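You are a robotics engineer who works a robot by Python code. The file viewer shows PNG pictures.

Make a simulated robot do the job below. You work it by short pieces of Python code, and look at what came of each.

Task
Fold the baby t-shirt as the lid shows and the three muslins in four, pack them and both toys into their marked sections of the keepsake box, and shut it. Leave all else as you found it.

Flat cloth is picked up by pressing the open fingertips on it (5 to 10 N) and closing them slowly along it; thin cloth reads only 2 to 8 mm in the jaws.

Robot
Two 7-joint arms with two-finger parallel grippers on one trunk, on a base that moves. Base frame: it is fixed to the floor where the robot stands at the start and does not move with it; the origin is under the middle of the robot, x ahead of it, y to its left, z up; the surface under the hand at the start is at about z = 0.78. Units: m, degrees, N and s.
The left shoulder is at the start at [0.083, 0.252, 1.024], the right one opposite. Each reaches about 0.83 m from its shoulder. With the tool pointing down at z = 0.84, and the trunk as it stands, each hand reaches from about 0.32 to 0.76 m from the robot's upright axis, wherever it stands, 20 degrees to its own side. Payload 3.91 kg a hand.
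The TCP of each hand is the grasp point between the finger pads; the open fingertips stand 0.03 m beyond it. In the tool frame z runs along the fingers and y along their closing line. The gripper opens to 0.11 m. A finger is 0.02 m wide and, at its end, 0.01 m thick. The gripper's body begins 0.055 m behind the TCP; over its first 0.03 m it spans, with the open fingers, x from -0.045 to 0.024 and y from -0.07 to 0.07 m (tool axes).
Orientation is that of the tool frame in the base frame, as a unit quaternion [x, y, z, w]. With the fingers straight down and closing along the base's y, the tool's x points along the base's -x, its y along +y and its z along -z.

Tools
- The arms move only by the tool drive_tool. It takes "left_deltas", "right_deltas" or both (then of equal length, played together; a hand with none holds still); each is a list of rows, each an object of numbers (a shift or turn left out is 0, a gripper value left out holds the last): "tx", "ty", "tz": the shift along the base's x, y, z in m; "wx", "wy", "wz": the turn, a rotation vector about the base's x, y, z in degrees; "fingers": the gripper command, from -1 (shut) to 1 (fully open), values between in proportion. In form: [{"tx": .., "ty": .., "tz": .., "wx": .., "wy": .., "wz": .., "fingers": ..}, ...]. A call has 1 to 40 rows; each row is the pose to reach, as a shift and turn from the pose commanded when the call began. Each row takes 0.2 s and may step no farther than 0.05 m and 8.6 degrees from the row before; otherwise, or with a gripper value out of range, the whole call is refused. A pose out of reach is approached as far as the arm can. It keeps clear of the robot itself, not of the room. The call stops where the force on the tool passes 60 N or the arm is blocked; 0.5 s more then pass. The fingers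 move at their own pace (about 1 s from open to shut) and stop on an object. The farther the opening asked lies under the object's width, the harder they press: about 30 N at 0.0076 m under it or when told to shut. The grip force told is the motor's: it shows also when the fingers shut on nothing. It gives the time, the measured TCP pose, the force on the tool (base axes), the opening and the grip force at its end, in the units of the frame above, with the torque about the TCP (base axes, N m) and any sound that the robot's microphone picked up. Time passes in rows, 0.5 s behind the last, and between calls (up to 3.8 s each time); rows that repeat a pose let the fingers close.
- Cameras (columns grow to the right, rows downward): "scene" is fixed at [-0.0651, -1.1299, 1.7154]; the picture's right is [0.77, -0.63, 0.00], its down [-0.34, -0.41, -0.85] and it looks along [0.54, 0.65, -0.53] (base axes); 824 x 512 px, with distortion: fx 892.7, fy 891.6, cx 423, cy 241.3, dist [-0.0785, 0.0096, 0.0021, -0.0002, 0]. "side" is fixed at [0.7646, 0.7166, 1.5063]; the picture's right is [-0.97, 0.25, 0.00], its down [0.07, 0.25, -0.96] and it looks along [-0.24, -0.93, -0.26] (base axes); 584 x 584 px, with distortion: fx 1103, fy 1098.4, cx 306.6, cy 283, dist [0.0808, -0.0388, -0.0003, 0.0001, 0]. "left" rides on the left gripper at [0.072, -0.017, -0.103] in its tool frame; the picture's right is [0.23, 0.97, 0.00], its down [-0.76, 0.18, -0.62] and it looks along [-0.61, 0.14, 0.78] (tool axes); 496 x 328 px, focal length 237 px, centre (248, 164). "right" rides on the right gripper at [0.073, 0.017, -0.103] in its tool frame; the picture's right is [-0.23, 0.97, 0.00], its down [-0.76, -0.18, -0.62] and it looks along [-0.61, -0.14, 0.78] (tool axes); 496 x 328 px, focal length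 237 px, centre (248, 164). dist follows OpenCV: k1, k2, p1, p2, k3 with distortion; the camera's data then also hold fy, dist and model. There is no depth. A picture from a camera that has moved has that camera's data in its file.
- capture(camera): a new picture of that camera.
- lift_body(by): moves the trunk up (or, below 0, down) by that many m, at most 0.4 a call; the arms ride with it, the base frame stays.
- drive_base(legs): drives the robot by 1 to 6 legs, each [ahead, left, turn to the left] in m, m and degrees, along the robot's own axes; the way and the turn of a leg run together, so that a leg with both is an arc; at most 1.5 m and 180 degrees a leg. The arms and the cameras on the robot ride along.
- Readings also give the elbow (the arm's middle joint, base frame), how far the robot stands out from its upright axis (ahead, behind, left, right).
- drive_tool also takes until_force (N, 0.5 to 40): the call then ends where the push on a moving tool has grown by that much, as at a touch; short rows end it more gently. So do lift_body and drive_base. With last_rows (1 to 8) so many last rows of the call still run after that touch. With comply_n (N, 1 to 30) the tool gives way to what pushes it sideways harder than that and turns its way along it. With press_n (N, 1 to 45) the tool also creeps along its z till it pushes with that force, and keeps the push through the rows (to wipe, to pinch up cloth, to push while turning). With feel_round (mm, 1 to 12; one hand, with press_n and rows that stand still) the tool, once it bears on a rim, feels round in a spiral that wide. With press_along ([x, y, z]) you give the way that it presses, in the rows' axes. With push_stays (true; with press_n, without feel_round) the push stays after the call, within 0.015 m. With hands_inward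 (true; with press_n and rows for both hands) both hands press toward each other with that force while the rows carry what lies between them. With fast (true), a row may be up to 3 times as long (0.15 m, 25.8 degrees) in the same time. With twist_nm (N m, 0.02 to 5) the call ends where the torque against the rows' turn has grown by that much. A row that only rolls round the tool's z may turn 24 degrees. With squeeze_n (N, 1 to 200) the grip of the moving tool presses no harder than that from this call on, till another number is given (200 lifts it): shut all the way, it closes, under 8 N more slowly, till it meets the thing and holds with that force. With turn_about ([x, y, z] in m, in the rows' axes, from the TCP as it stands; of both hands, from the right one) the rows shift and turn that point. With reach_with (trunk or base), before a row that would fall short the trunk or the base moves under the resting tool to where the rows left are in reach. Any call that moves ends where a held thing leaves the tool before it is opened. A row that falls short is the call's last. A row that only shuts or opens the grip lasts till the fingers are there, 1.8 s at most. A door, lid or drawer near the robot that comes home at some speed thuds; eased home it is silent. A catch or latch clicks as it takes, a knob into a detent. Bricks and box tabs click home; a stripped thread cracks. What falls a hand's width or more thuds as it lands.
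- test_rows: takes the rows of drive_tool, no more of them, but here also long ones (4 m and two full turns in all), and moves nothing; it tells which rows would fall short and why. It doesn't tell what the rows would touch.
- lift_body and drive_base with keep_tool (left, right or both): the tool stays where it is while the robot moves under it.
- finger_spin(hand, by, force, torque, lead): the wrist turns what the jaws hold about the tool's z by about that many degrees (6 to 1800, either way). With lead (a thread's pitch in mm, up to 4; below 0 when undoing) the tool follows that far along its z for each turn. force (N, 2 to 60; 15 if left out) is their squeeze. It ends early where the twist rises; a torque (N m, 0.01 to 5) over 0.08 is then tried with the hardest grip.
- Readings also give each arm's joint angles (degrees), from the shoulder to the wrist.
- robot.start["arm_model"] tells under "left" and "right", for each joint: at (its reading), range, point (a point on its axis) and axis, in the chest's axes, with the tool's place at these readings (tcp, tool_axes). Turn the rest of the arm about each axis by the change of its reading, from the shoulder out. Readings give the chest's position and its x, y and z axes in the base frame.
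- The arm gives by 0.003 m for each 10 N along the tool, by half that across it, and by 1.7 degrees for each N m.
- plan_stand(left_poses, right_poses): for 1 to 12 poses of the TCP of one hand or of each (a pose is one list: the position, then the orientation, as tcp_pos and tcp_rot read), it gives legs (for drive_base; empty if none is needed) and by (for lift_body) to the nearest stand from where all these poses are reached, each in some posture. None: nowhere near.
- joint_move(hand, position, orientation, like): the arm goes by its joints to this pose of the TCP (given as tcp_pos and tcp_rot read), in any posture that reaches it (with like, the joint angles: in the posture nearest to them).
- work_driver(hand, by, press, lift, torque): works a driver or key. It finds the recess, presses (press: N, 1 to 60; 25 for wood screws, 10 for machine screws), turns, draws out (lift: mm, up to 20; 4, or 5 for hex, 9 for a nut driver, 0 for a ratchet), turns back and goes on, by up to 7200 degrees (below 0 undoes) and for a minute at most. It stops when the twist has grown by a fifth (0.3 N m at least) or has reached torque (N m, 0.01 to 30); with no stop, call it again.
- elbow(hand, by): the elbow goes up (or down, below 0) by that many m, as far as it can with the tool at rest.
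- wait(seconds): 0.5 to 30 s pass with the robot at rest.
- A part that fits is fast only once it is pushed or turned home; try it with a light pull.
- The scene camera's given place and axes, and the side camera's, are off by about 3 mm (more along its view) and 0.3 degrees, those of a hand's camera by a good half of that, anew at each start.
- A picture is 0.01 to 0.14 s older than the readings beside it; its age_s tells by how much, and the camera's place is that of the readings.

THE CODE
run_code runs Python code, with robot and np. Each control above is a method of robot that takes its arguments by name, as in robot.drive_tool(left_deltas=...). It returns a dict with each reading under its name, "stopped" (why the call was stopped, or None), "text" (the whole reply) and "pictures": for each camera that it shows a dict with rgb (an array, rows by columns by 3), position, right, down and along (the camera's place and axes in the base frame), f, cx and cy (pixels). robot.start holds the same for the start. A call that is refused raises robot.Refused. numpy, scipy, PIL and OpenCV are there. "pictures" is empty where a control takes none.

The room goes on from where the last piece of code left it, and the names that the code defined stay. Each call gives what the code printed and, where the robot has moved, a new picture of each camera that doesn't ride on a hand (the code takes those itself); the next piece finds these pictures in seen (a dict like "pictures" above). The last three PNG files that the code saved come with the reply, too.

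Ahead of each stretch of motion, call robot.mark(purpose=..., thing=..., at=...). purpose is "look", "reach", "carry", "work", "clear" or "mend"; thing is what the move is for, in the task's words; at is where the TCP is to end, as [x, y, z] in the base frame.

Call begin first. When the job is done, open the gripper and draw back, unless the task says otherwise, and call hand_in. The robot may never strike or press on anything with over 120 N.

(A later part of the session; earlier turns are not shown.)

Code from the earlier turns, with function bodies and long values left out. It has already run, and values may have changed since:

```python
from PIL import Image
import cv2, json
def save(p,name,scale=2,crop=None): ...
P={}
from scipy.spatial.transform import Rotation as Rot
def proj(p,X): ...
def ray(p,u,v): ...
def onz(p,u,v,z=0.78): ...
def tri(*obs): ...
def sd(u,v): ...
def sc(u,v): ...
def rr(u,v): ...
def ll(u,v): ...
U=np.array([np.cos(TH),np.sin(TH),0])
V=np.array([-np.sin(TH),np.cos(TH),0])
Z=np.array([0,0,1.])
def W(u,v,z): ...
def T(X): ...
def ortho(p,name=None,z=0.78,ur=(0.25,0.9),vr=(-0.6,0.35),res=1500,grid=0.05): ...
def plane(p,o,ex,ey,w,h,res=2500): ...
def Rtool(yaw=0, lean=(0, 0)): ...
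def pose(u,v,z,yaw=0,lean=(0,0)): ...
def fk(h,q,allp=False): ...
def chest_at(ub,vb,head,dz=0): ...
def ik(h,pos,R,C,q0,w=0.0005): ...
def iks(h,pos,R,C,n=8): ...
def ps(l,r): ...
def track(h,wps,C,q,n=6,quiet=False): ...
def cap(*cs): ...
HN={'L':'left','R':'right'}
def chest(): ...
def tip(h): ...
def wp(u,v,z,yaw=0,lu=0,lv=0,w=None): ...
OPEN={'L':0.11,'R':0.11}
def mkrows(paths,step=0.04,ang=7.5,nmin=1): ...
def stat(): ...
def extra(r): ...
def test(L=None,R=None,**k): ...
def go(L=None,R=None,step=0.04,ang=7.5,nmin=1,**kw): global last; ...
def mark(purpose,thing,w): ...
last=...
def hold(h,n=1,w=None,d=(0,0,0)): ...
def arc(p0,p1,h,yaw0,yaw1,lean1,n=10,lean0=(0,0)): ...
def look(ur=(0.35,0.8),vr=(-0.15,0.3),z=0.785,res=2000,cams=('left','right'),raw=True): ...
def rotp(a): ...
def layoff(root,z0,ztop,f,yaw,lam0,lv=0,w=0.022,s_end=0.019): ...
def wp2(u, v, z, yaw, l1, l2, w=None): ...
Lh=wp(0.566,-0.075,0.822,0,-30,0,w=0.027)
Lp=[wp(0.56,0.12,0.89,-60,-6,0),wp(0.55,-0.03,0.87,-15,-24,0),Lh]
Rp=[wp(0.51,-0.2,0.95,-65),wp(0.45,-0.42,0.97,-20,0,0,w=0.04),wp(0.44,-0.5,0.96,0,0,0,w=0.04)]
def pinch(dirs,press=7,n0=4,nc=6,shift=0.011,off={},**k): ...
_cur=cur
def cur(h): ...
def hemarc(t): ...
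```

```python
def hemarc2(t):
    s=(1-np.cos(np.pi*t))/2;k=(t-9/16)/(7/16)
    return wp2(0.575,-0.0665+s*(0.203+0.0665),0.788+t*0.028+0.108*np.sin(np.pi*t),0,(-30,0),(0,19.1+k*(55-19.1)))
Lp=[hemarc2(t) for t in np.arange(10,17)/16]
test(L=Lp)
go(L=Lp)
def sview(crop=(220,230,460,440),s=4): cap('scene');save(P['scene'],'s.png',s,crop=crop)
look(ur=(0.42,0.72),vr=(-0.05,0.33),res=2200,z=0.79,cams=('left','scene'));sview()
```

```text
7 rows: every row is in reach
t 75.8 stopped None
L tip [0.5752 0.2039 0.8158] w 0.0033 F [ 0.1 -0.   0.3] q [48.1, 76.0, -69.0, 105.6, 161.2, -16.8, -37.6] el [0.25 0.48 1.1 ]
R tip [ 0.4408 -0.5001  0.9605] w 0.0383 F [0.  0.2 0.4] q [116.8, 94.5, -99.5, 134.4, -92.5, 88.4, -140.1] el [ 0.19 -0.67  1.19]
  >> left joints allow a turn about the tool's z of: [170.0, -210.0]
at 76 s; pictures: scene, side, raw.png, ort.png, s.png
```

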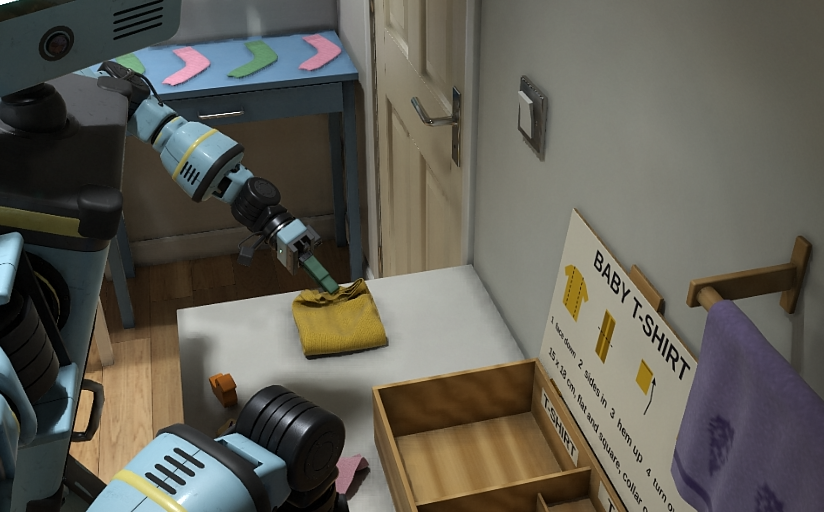

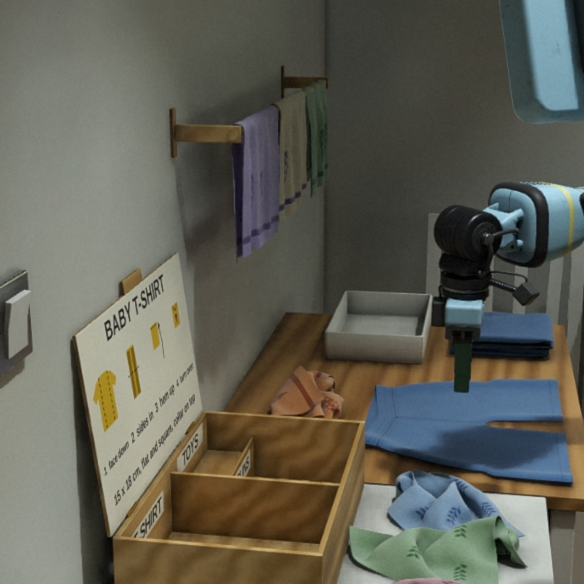

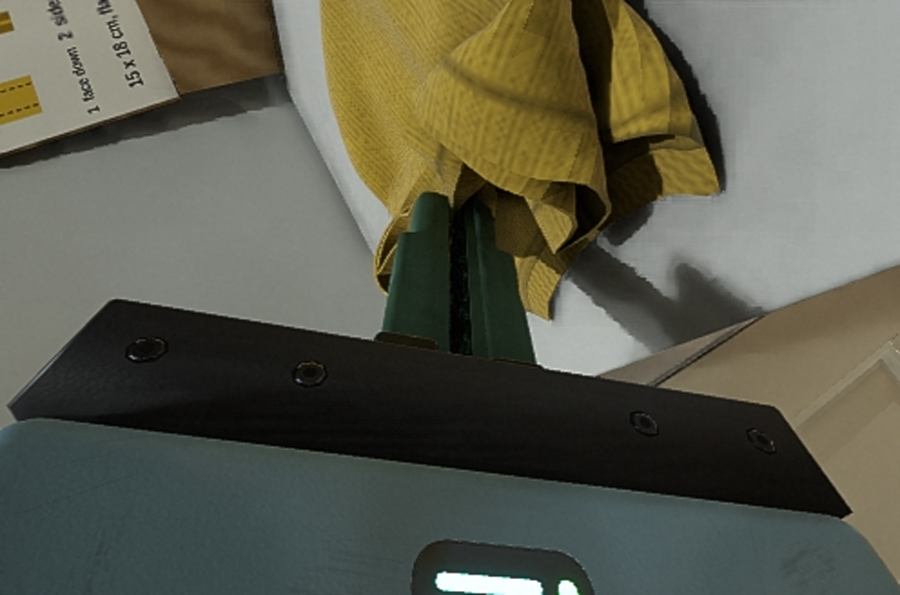

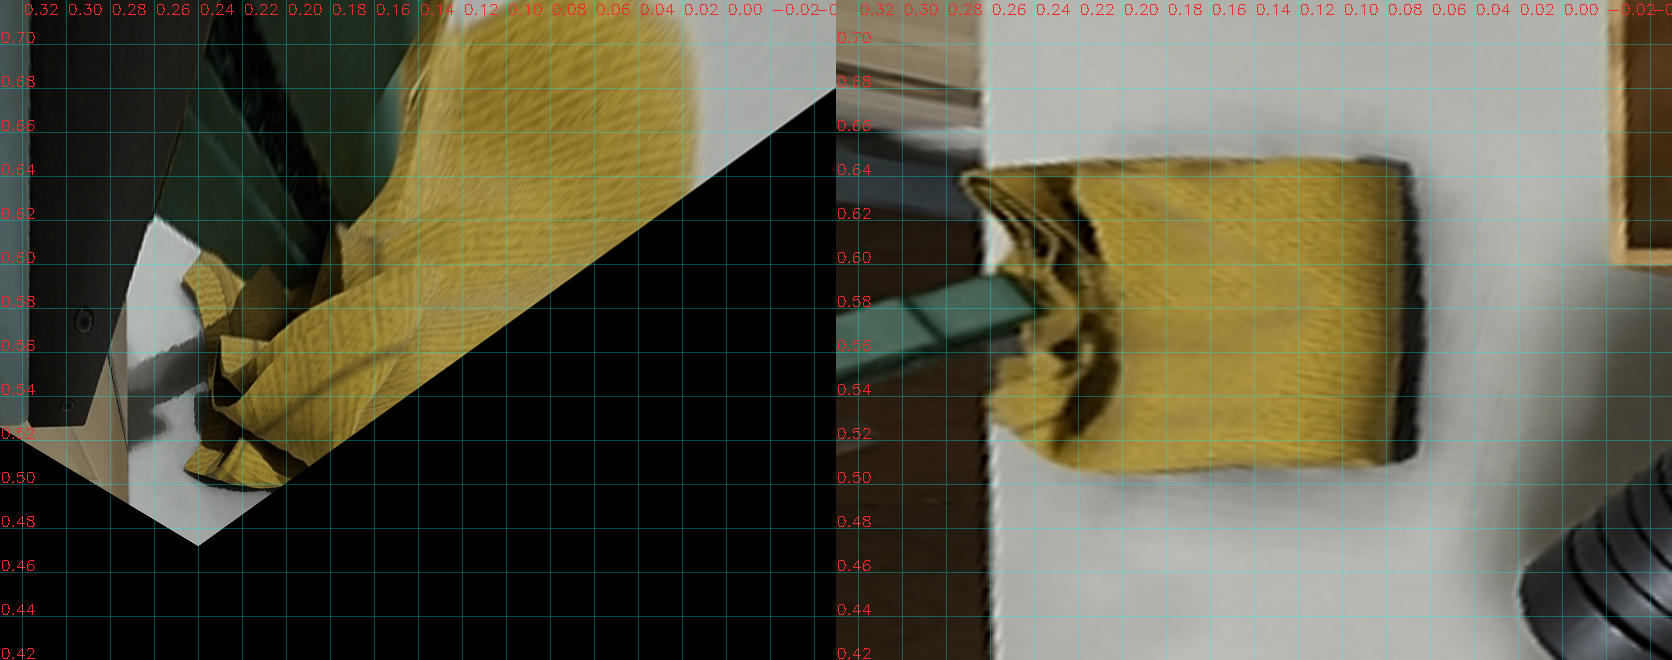

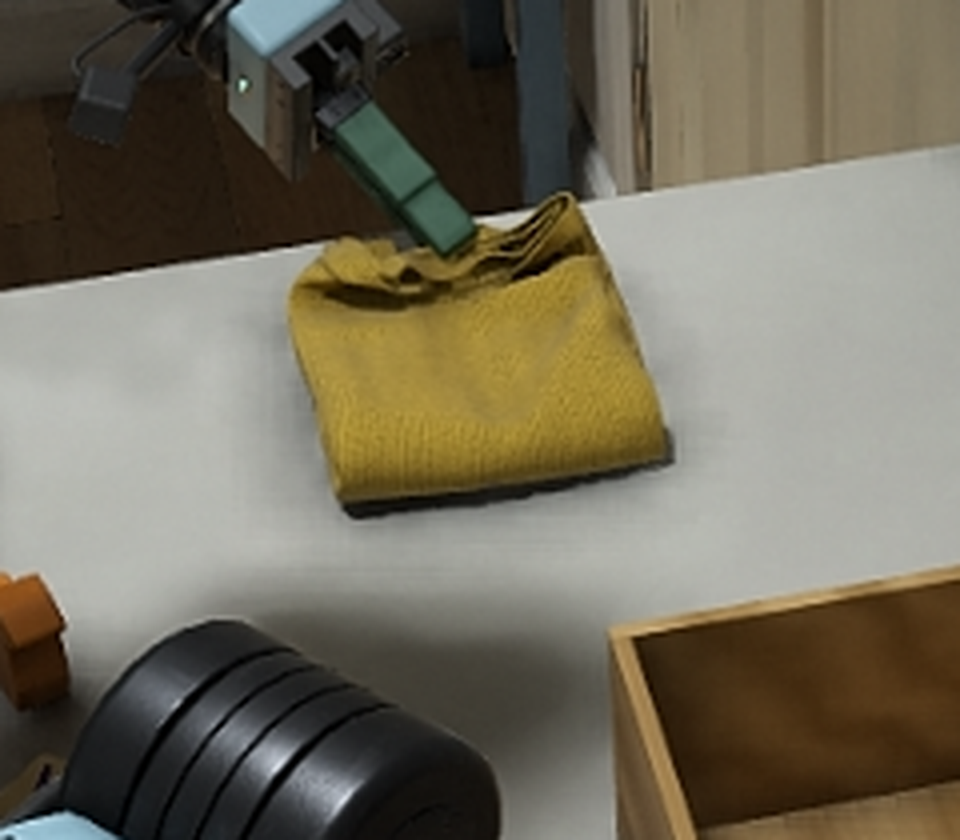

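```python
w=0.024
def cc(s,zc,lam,lu,n):
    l=np.radians(lam);return dict(wp2(0.573,0.202+s+w/2*np.cos(l),zc-w/2*np.sin(l),0,(lu,0),(0,lam),w=w),n=n)
Lp=[dict(wp2(0.575,0.202,0.816,0,(-30,0),(0,53),w=w),n=3),cc(-0.003,0.828,35,-22,2),cc(0.011,0.822,15,-12,2),cc(0.023,0.812,0,-4,2),cc(0.029,0.7975,-6,0,3),cc(0.029,0.83,-6,0,2),wp(0.565,0.2,0.885,-45,0,0,w=0.05)]
mark('work','baby t-shirt',Lp[4])
test(L=Lp,ang=8.3);go(L=Lp,ang=8.3)
look(ur=(0.42,0.72),vr=(-0.05,0.33),res=2200,z=0.795,cams=('left','scene'));sview(crop=(260,250,420,380),s=6)
```

```text
23 rows: every row is in reach
t 81.0 stopped None
L tip [0.5654 0.1995 0.8846] w 0.0504 F [-0.1  0.2  0. ] q [102.9, 59.8, -97.5, 115.6, 80.6, -79.0, 12.3] el [0.38 0.44 1.17]
R tip [ 0.4409 -0.5002  0.9603] w 0.0383 F [ 0.1 -0.2  0.2] q [116.8, 94.5, -99.5, 134.4, -92.5, 88.4, -140.1] el [ 0.19 -0.67  1.19]
  >> left joints allow a turn about the tool's z of: [180.0, -160.0]
at 81 s; pictures: scene, side, raw.png, ort.png, s.png
```

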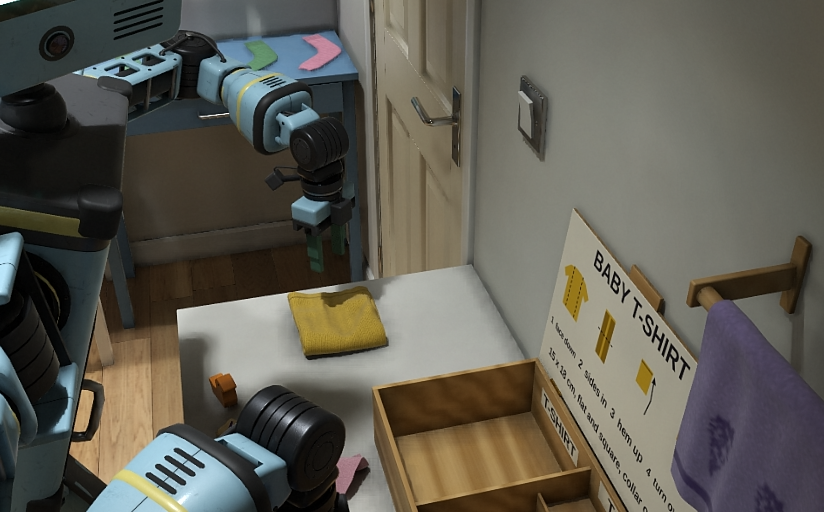

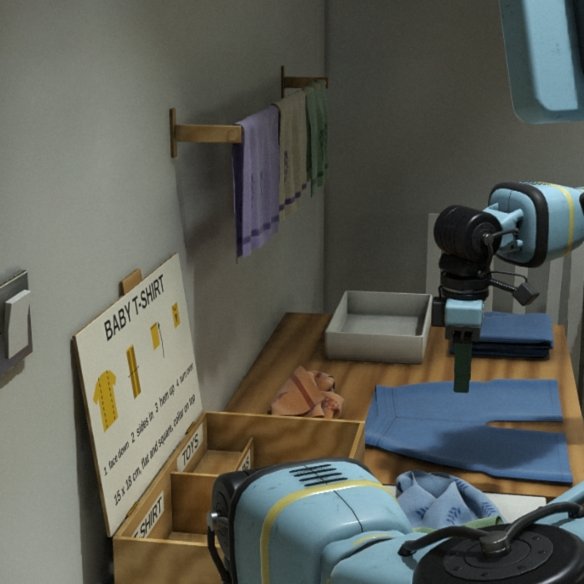

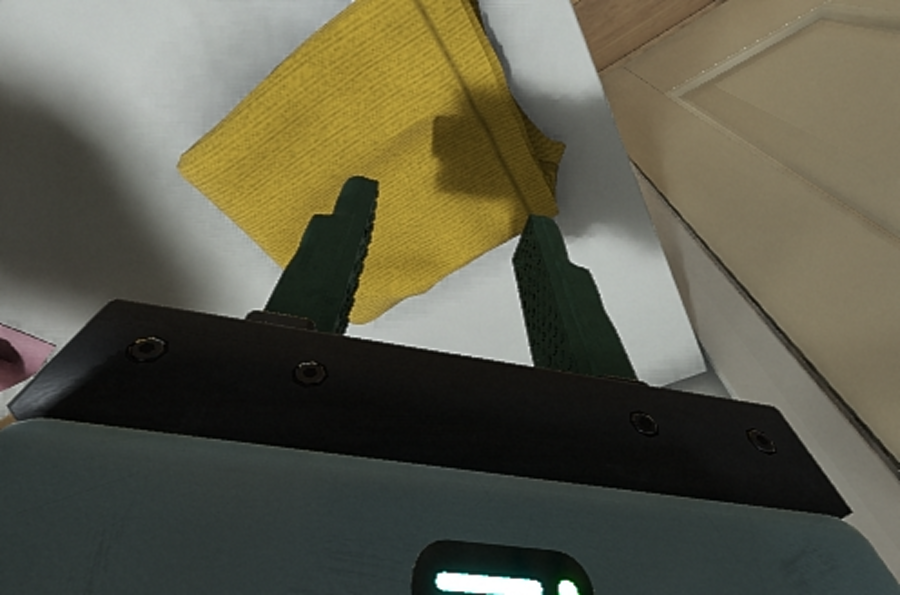

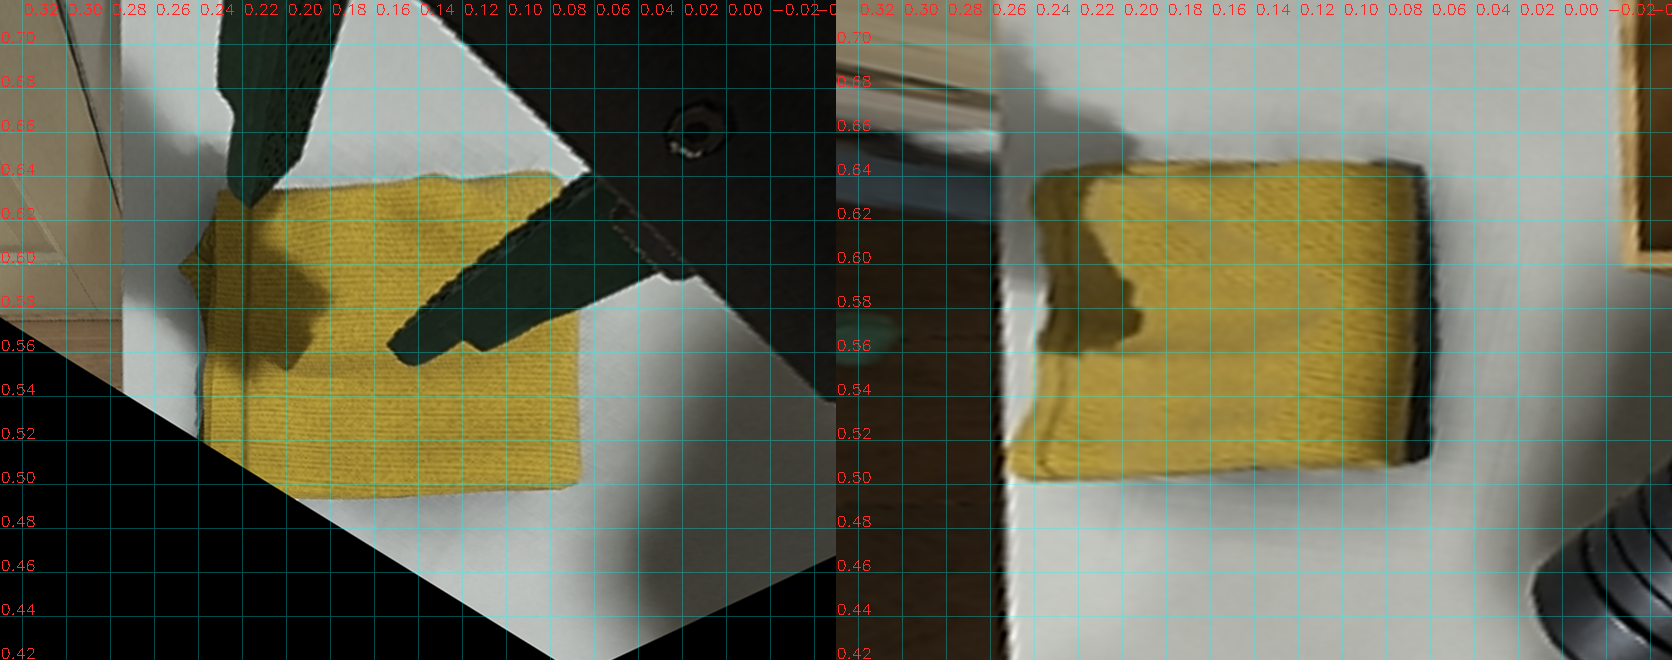

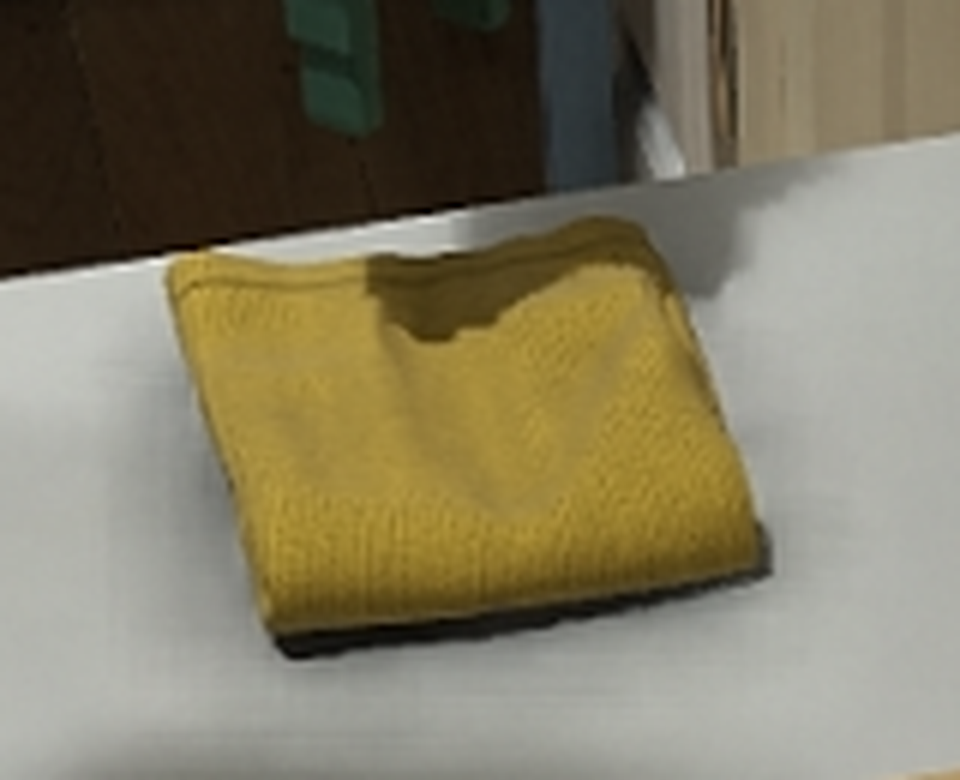

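```python
mark('work','baby t-shirt',wp(0.51,0.219,0.79,-45))
go(L=[wp(0.566,0.145,0.83,-45,w=0.06),dict(wp(0.566,0.14,0.797,-45),n=3)])
go(L=[hold('L',3),hold('L',9,None,(-0.056,0.079,0)),hold('L',1,None,(-0.056,0.079,0))],press_n=3.5)
look(ur=(0.38,0.68),vr=(0.0,0.38),res=2200,z=0.792,cams=('left','scene'));sview(crop=(220,230,420,380),s=5)
```

```text
t 82.4 stopped None
L tip [0.5656 0.14   0.7974] w 0.0605 F [0.  0.1 0.7] q [94.2, 47.6, -101.8, 109.0, 71.0, -72.0, 20.6] el [0.42 0.39 1.12]
R tip [ 0.4407 -0.5001  0.9605] w 0.0383 F [-0.1 -0.   0.1] q [116.7, 94.5, -99.6, 134.3, -92.6, 88.3, -140.1] el [ 0.19 -0.67  1.19]
  >> left joints allow a turn about the tool's z of: [190.0, -160.0]
t 85.2 stopped None
L tip [0.509  0.219  0.7929] w 0.0605 F [ 0.9 -1.   2.5] q [91.7, 63.8, -103.2, 119.0, 67.2, -69.1, 15.4] el [0.35 0.45 1.13]
R tip [ 0.4404 -0.5002  0.9604] w 0.0383 F [0. 0. 0.] q [116.7, 94.5, -99.6, 134.3, -92.6, 88.3, -140.1] el [ 0.19 -0.67  1.19]
  >> left joints allow a turn about the tool's z of: [190.0, -160.0]
at 85 s; pictures: scene, side, raw.png, ort.png, s.png
```

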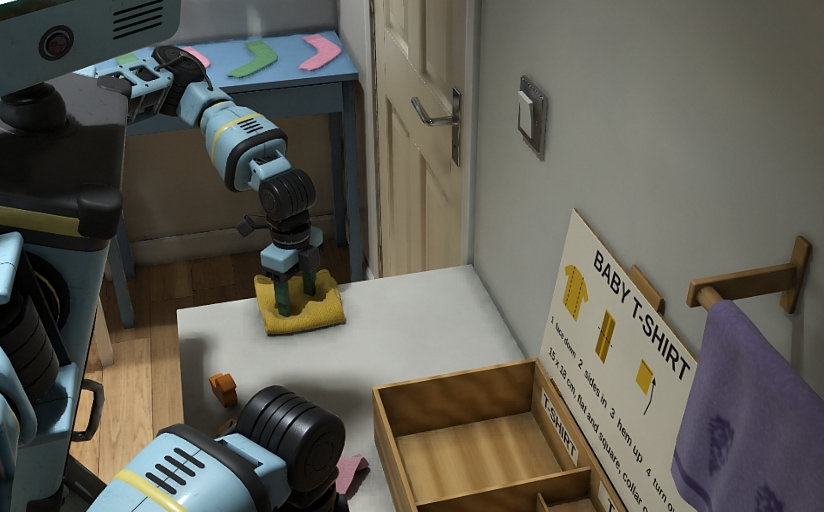

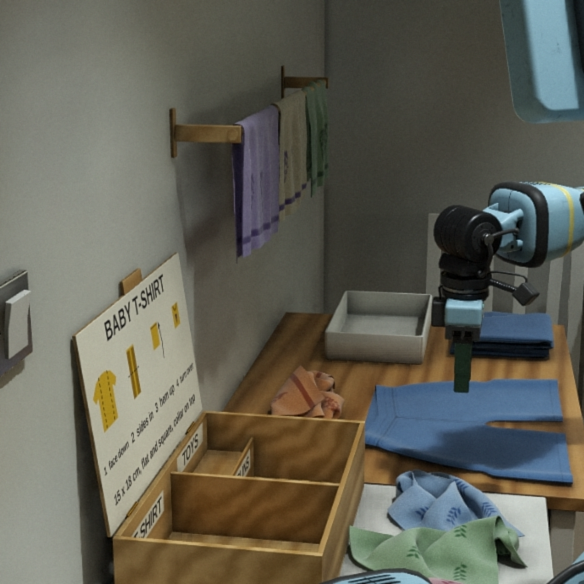

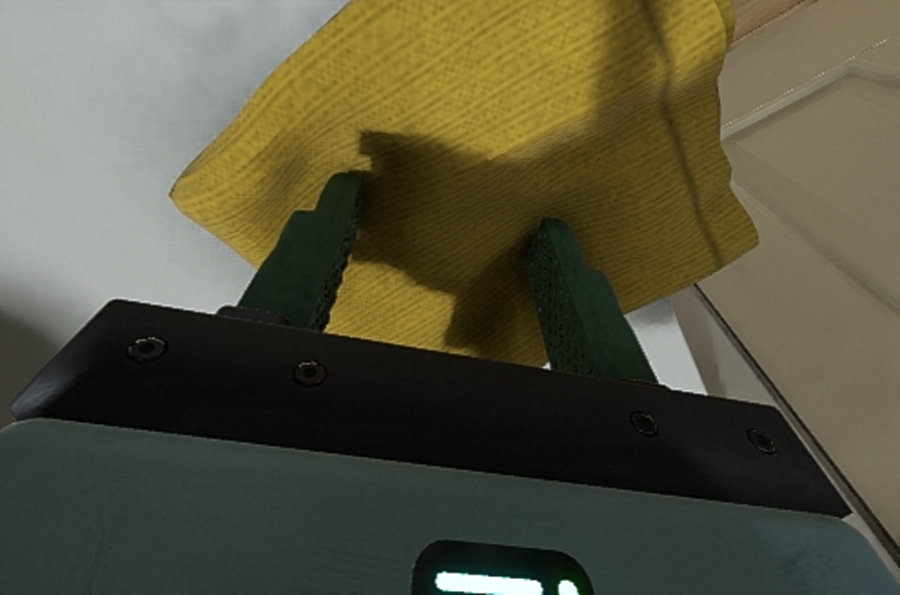

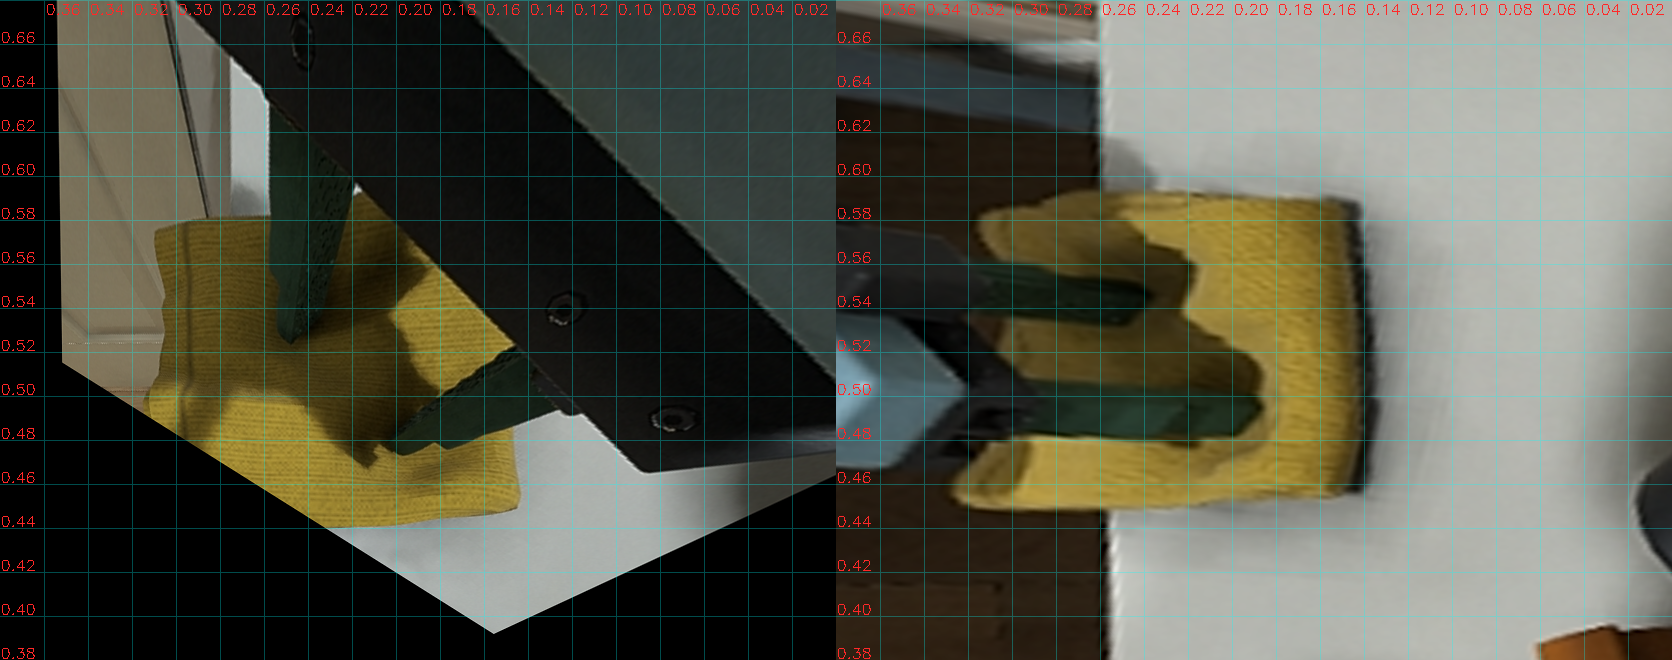

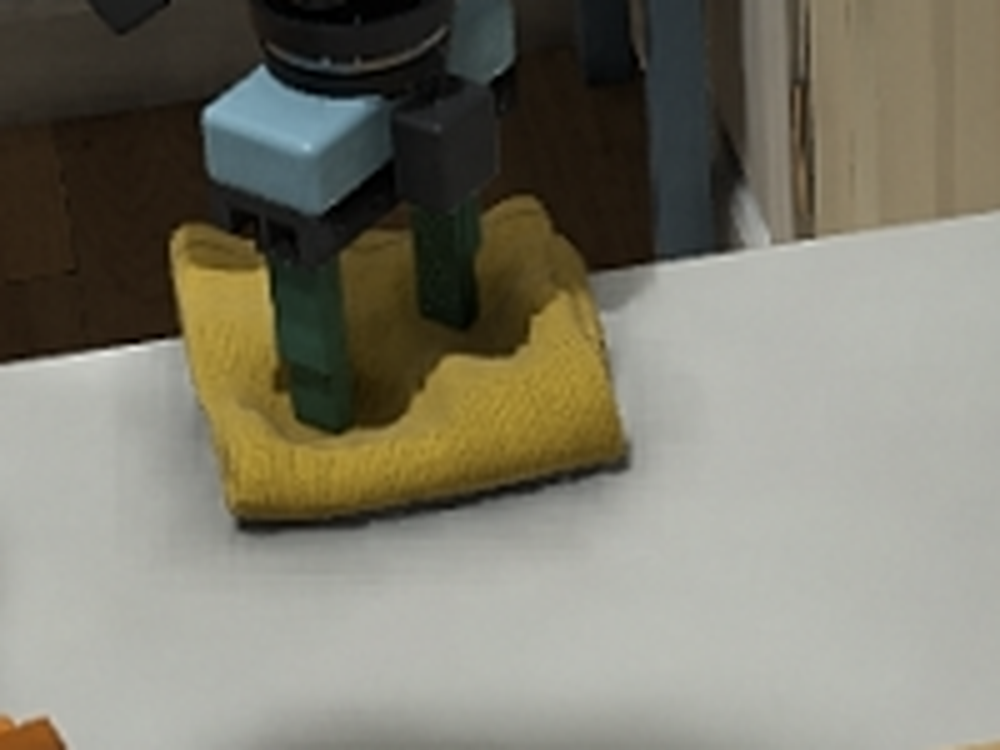

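```python
Lp=[dict(wp(0.509,0.222,0.835,-42,0,2),n=2),wp(0.511,0.30,0.865,-18,0,32),wp(0.512,0.345,0.83,-3,0,60),dict(wp(0.512,0.34,0.79,0,0,70,w=0.06),n=3)]
test(L=Lp+[wp(0.512,0.283,0.788,0,0,70),wp(0.512,0.26,0.85,0,0,50),wp(0.512,0.19,0.94,0,0,20),wp(0.512,0.15,1.0,-10,0,0)])
q=track('left',[(0.511,0.30,0.865+.025,-18,(0,32)),(0.512,0.37,0.845,-3,(0,60)),(0.512,0.311,0.80,0,(0,70))],chest(),np.array(last['left_joint angles']))
```

```text
28 rows: every row is in reach
left (0.511, 0.3, 0.89, -18, (0, 32)) [ 44.  82. -44. 107. 110. -63.  -7.] err 0.000 elbow [0.23 0.49 1.15]
left (0.512, 0.37, 0.845, -3, (0, 60)) [ 26.  63. -16.  71. 125. -90. -22.] err 0.000 elbow [0.23 0.46 1.04]
left (0.512, 0.311, 0.8, 0, (0, 70)) [ 26.  52. -17.  67. 125. -91. -22.] err 0.000 elbow [0.24 0.42 0.99]
at 85 s; pictures: scene, side
```

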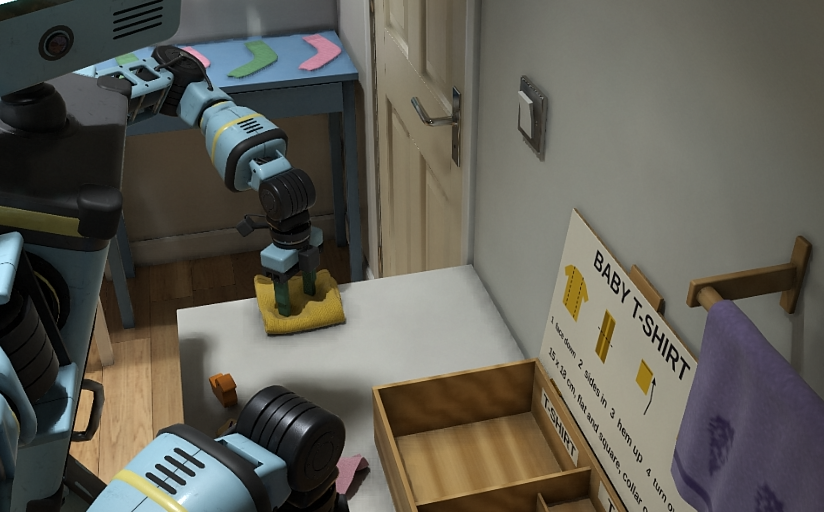

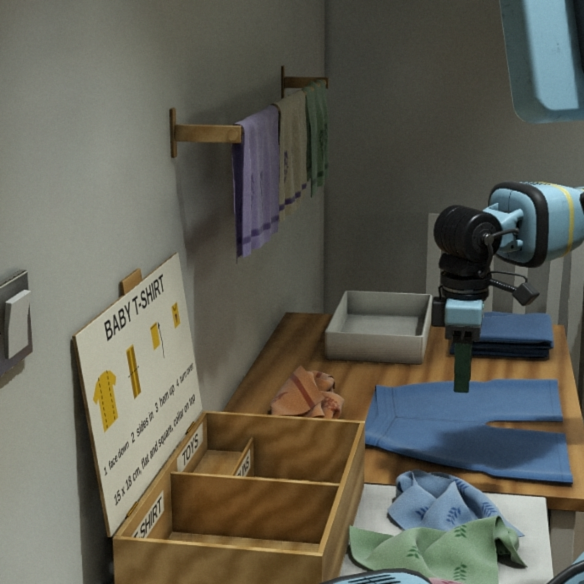

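```python
mark('reach','baby t-shirt',wp(0.512,0.283,0.788,0,0,70))
go(L=Lp)
cap('left');save(P['left'],'l.png',2.5);sview(crop=(220,200,420,380),s=5)
```

```text
t 89.1 stopped None
L tip [0.5128 0.3395 0.7892] w 0.0605 F [ 0.6 -0.3  0.6] q [63.6, 64.1, -88.0, 51.6, 165.3, -88.0, -45.8] el [0.3  0.45 1.07]
R tip [ 0.4408 -0.5001  0.9605] w 0.0383 F [ 0.2 -0.4  0.2] q [116.7, 94.5, -99.6, 134.3, -92.6, 88.3, -140.1] el [ 0.19 -0.67  1.19]
  >> left joints allow a turn about the tool's z of: [130.0, -210.0]
at 89 s; pictures: scene, side, l.png, s.png
```

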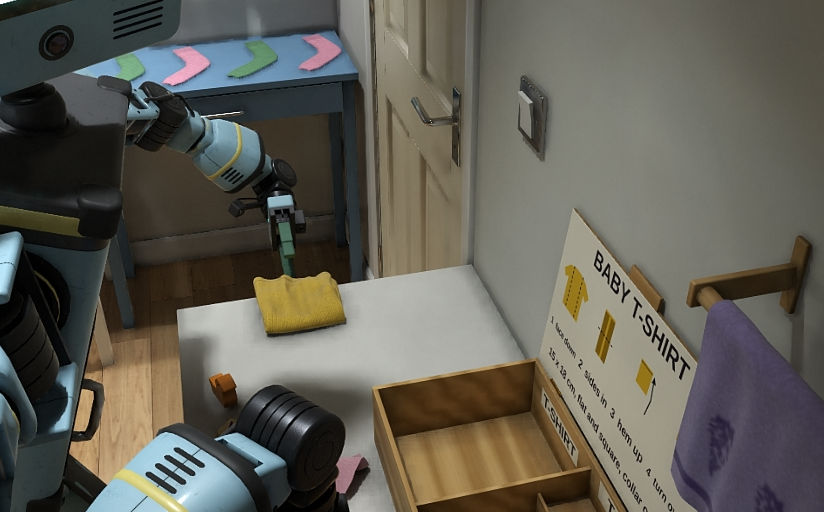

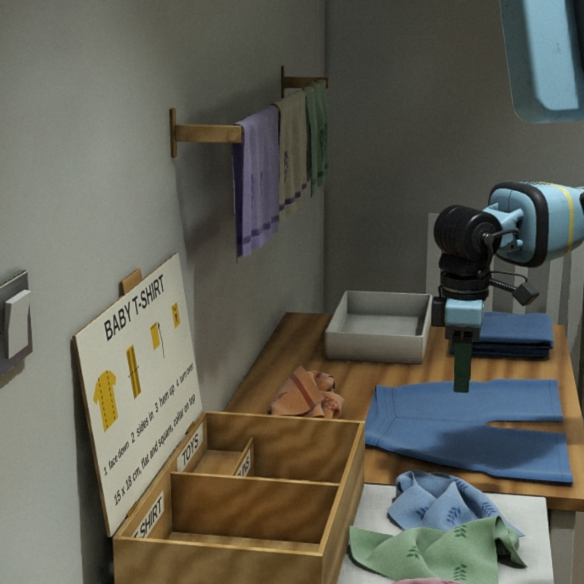

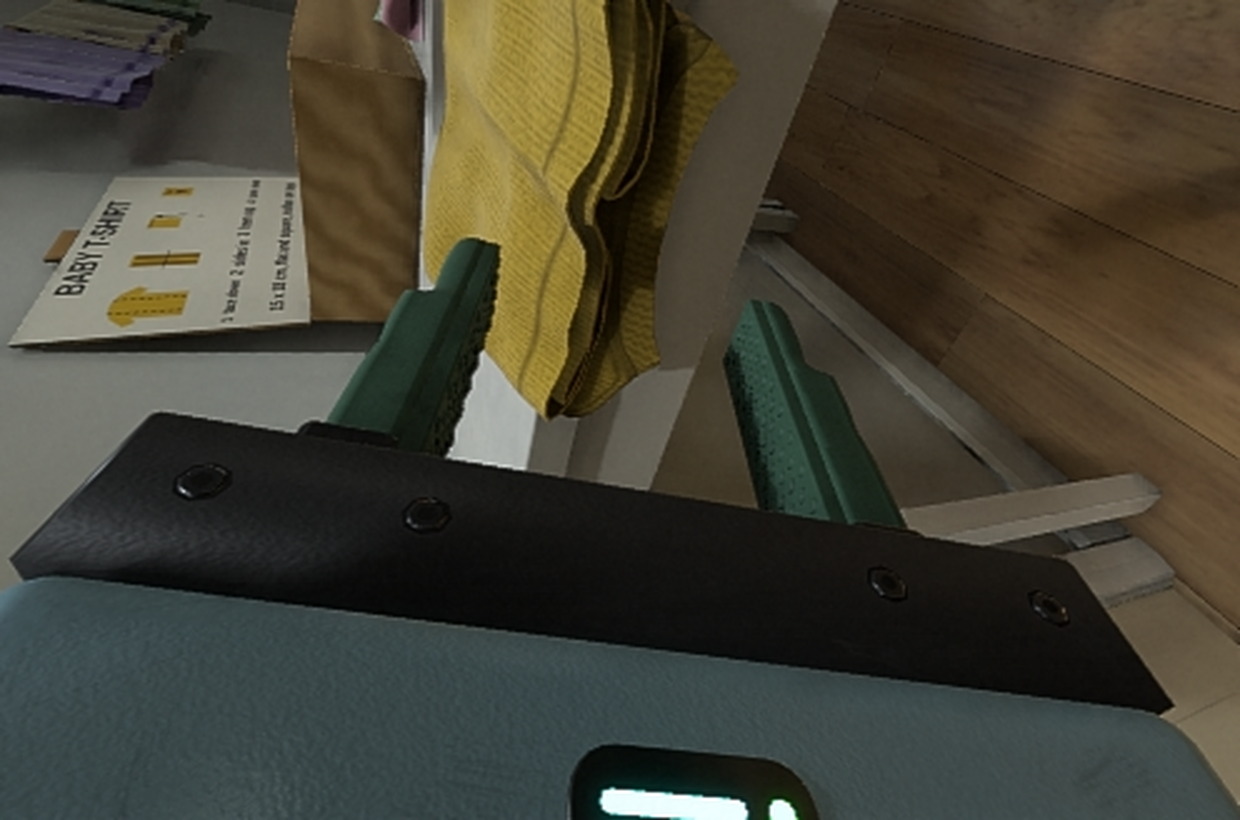

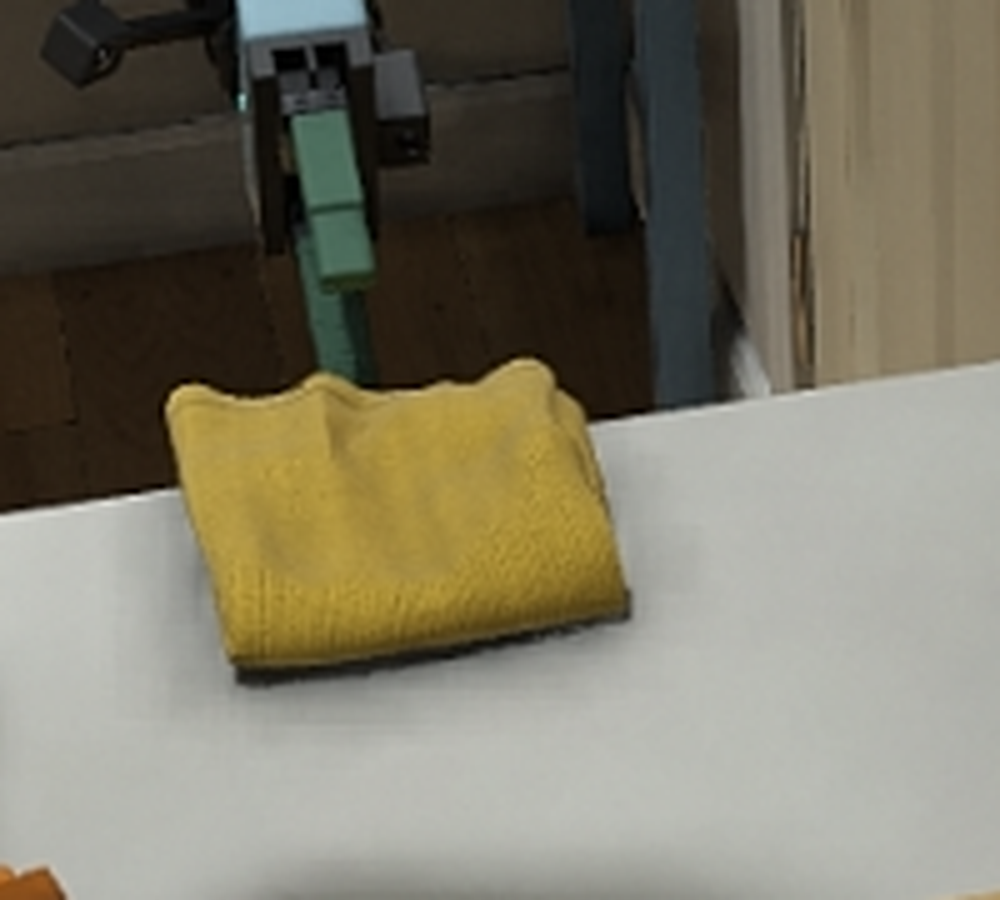

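```python
def onu(p,a,b,u):
    d=ray(p,a,b);o=p['position'];return T(o+d*(u-o@U)/(d@U)).round(4)
def onv(p,a,b,v):
    d=ray(p,a,b);o=p['position'];return T(o+d*(v-o@V)/(d@V)).round(4)
p=P['left'];print(T(p['position']))
for nm,(a,b) in dict(c1=(738,72),c2=(690,150),c3=(668,210),c4=(655,290),c5=(660,360),hem1=(608,130),hem2=(570,215),hem3=(582,270)).items():
    print(nm,onv(p,a/2.5,b/2.5,0.305),onu(p,a/2.5,b/2.5,0.512))
print('edge',T(onz(p,536/2.5,425/2.5,0.78)),T(onz(p,529/2.5,468/2.5,0.78)),onv(p,536/2.5,425/2.5,0.277),onv(p,529/2.5,468/2.5,0.277),onv(p,566/2.5,476/2.5,0.277))
im=cv2.resize(p['rgb'],None,fx=2.5,fy=2.5,interpolation=cv2.INTER_CUBIC)
def draw(im,p,pts,s,col=(255,0,0)):
    q=proj(p,np.array([W(*x) for x in pts]))*s
    cv2.polylines(im,[q.astype(np.int32)],False,col,1)
for v,z,c in [(0.277,0.78,(255,0,0)),(0.305,0.76,(0,255,0)),(0.305,0.77,(0,255,255)),(0.305,0.80,(255,0,255))]:
    draw(im,p,[(u,v,z) for u in np.linspace(0.44,0.8,20)],2.5,c)
draw(im,p,[(0.512,0.305,z) for z in (0.75,0.81)],2.5,(255,255,255))
Image.fromarray(im).save('l.png')
```

```text
[0.43991806 0.45880374 0.8507    ]
c1 [0.4595 0.305  0.7561] [ 0.512  -0.1075  0.5024]
c2 [0.4804 0.305  0.7633] [0.512  0.185  0.6951]
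c3 [0.4979 0.305  0.7646] [0.512  0.2676 0.7437]
c4 [0.5246 0.305  0.7609] [0.512  0.3278 0.7742]
c5 [0.5528 0.305  0.7503] [0.512  0.3606 0.7866]
hem1 [0.4787 0.305  0.7885] [0.512  0.1728 0.7351]
hem2 [0.5023 0.305  0.7944] [0.512  0.2811 0.7856]
hem3 [0.5189 0.305  0.7874] [0.512  0.3185 0.7929]
edge [0.61097553 0.27301974 0.78      ] [0.63593573 0.27494271 0.78      ] [0.6073 0.277  0.7815] [0.6337 0.277  0.7808] [0.6414 0.277  0.7616]
at 89 s; pictures: l.png
```

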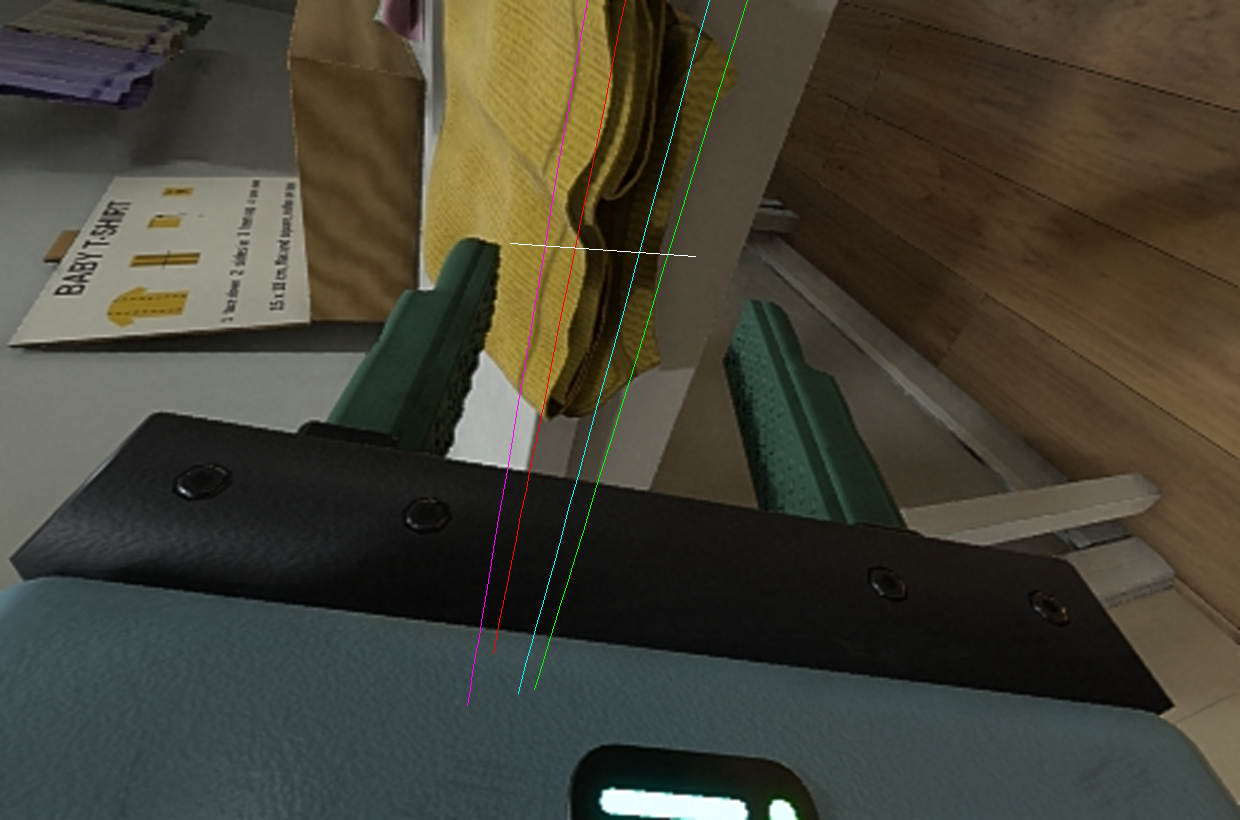

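```python
Lp=[dict(wp(0.512,0.322,0.778,0,0,70,w=0.076),n=2),dict(wp(0.512,0.282,0.778,0,0,70,w=0.076),n=4),dict(wp(0.512,0.281,0.788,0,0,70,w=0.012),n=6),dict(wp(0.512,0.280,0.789,0,0,70,w=0),n=3)]
go(L=Lp)
cap('left');save(P['left'],'l.png',2);sview(crop=(220,200,420,380),s=4)
```

```text
t 93.7 stopped None
L tip [0.511  0.2807 0.7892] w 0.0044 F [ 0.4 -0.4  1.1] q [44.9, 65.1, -58.9, 67.9, 151.1, -78.3, -35.1] el [0.27 0.46 1.05]
R tip [ 0.4408 -0.5001  0.9603] w 0.0383 F [0.  0.1 0.2] q [116.8, 94.5, -99.5, 134.4, -92.5, 88.4, -140.1] el [ 0.19 -0.67  1.19]
  >> left joints allow a turn about the tool's z of: [150.0, -210.0]
at 94 s; pictures: scene, side, l.png, s.png
```

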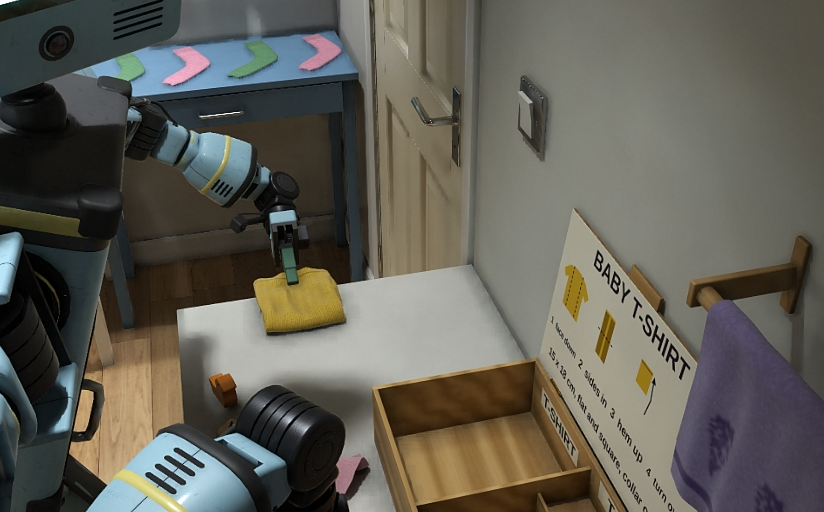

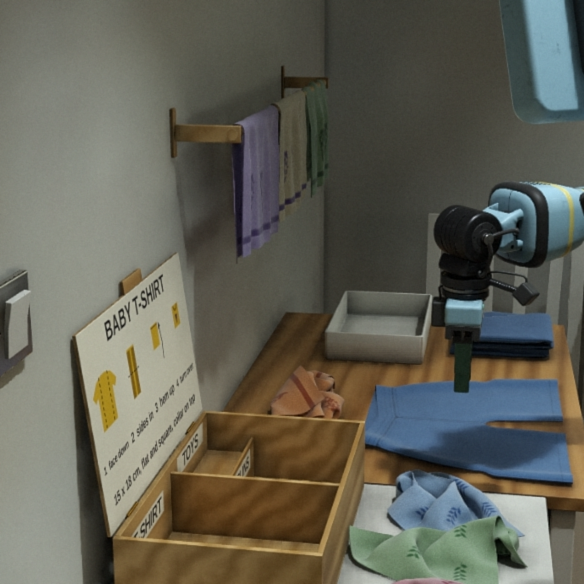

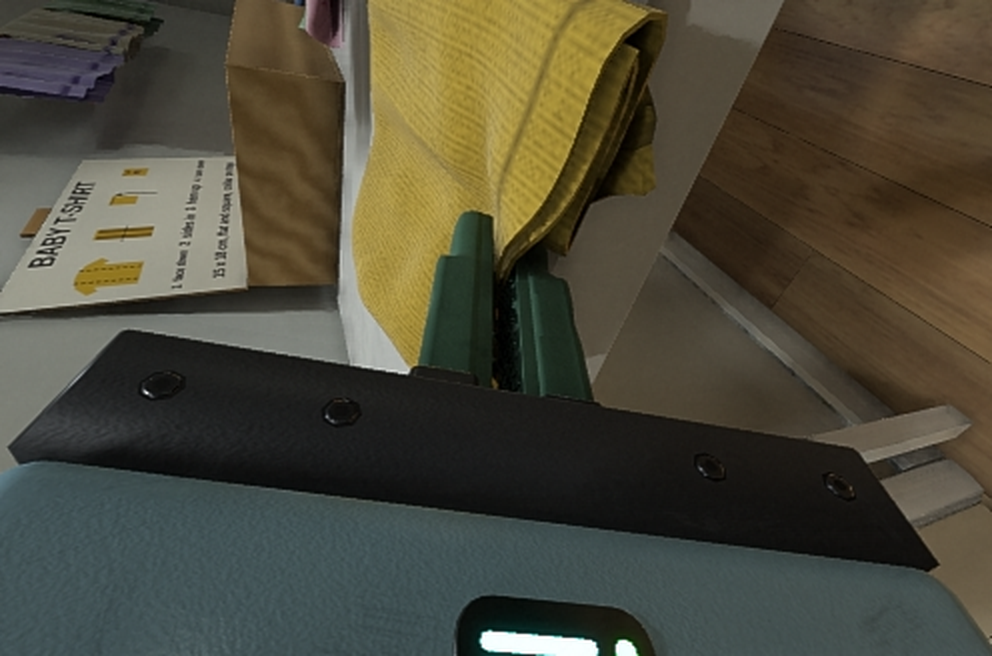

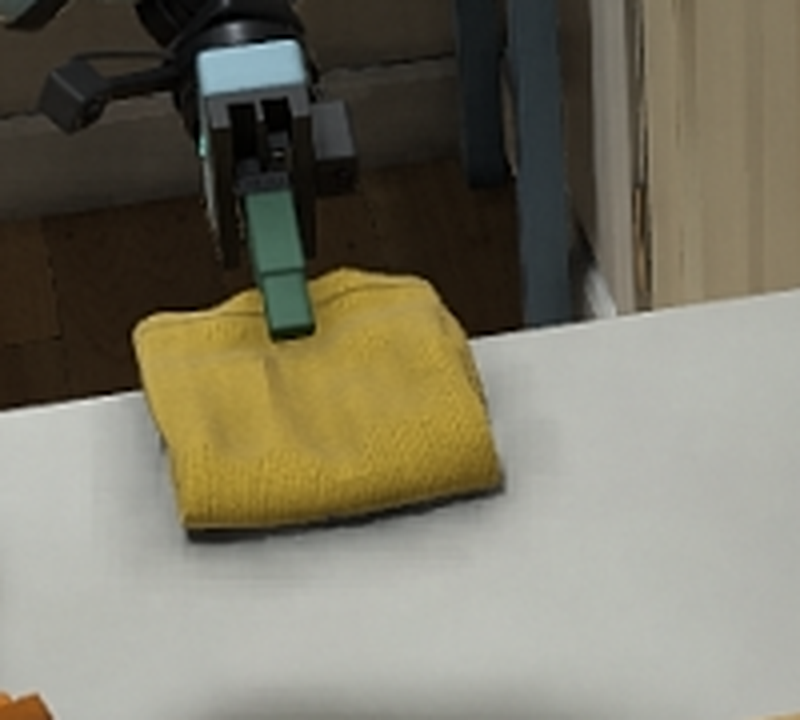

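```python
Lp=[wp(0.511,0.147+0.135*np.cos(np.radians(a)),0.789+0.14*np.sin(np.radians(a)),0,0,70*(1-a/95)) for a in (10,20,30,40,50,60,70,80)]
Lp+=[wp(0.515,0.15,0.965,-4,0,3),wp(0.54,0.09,1.03,-35,0,0)]
mark('carry','baby t-shirt',wp(0.66,-0.23,0.84,-90))
test(L=Lp,ang=8.3);go(L=Lp,ang=8.3)
cap('left');save(P['left'],'l.png',2);sview(crop=(200,100,480,420),s=3.5)
```

```text
14 rows: every row is in reach
t 97.0 stopped None
L tip [0.5404 0.0898 1.0289] w 0.0042 F [ 0.2 -0.1 -0.5] q [103.9, 43.8, -72.7, 121.2, 92.8, -103.4, 42.1] el [0.44 0.37 1.18]
R tip [ 0.4407 -0.5003  0.96  ] w 0.0383 F [-0.3 -0.1  0. ] q [116.7, 94.5, -99.6, 134.3, -92.6, 88.3, -140.1] el [ 0.19 -0.67  1.19]
  >> left joints allow a turn about the tool's z of: [210.0, -130.0]
at 97 s; pictures: scene, side, l.png, s.png
```

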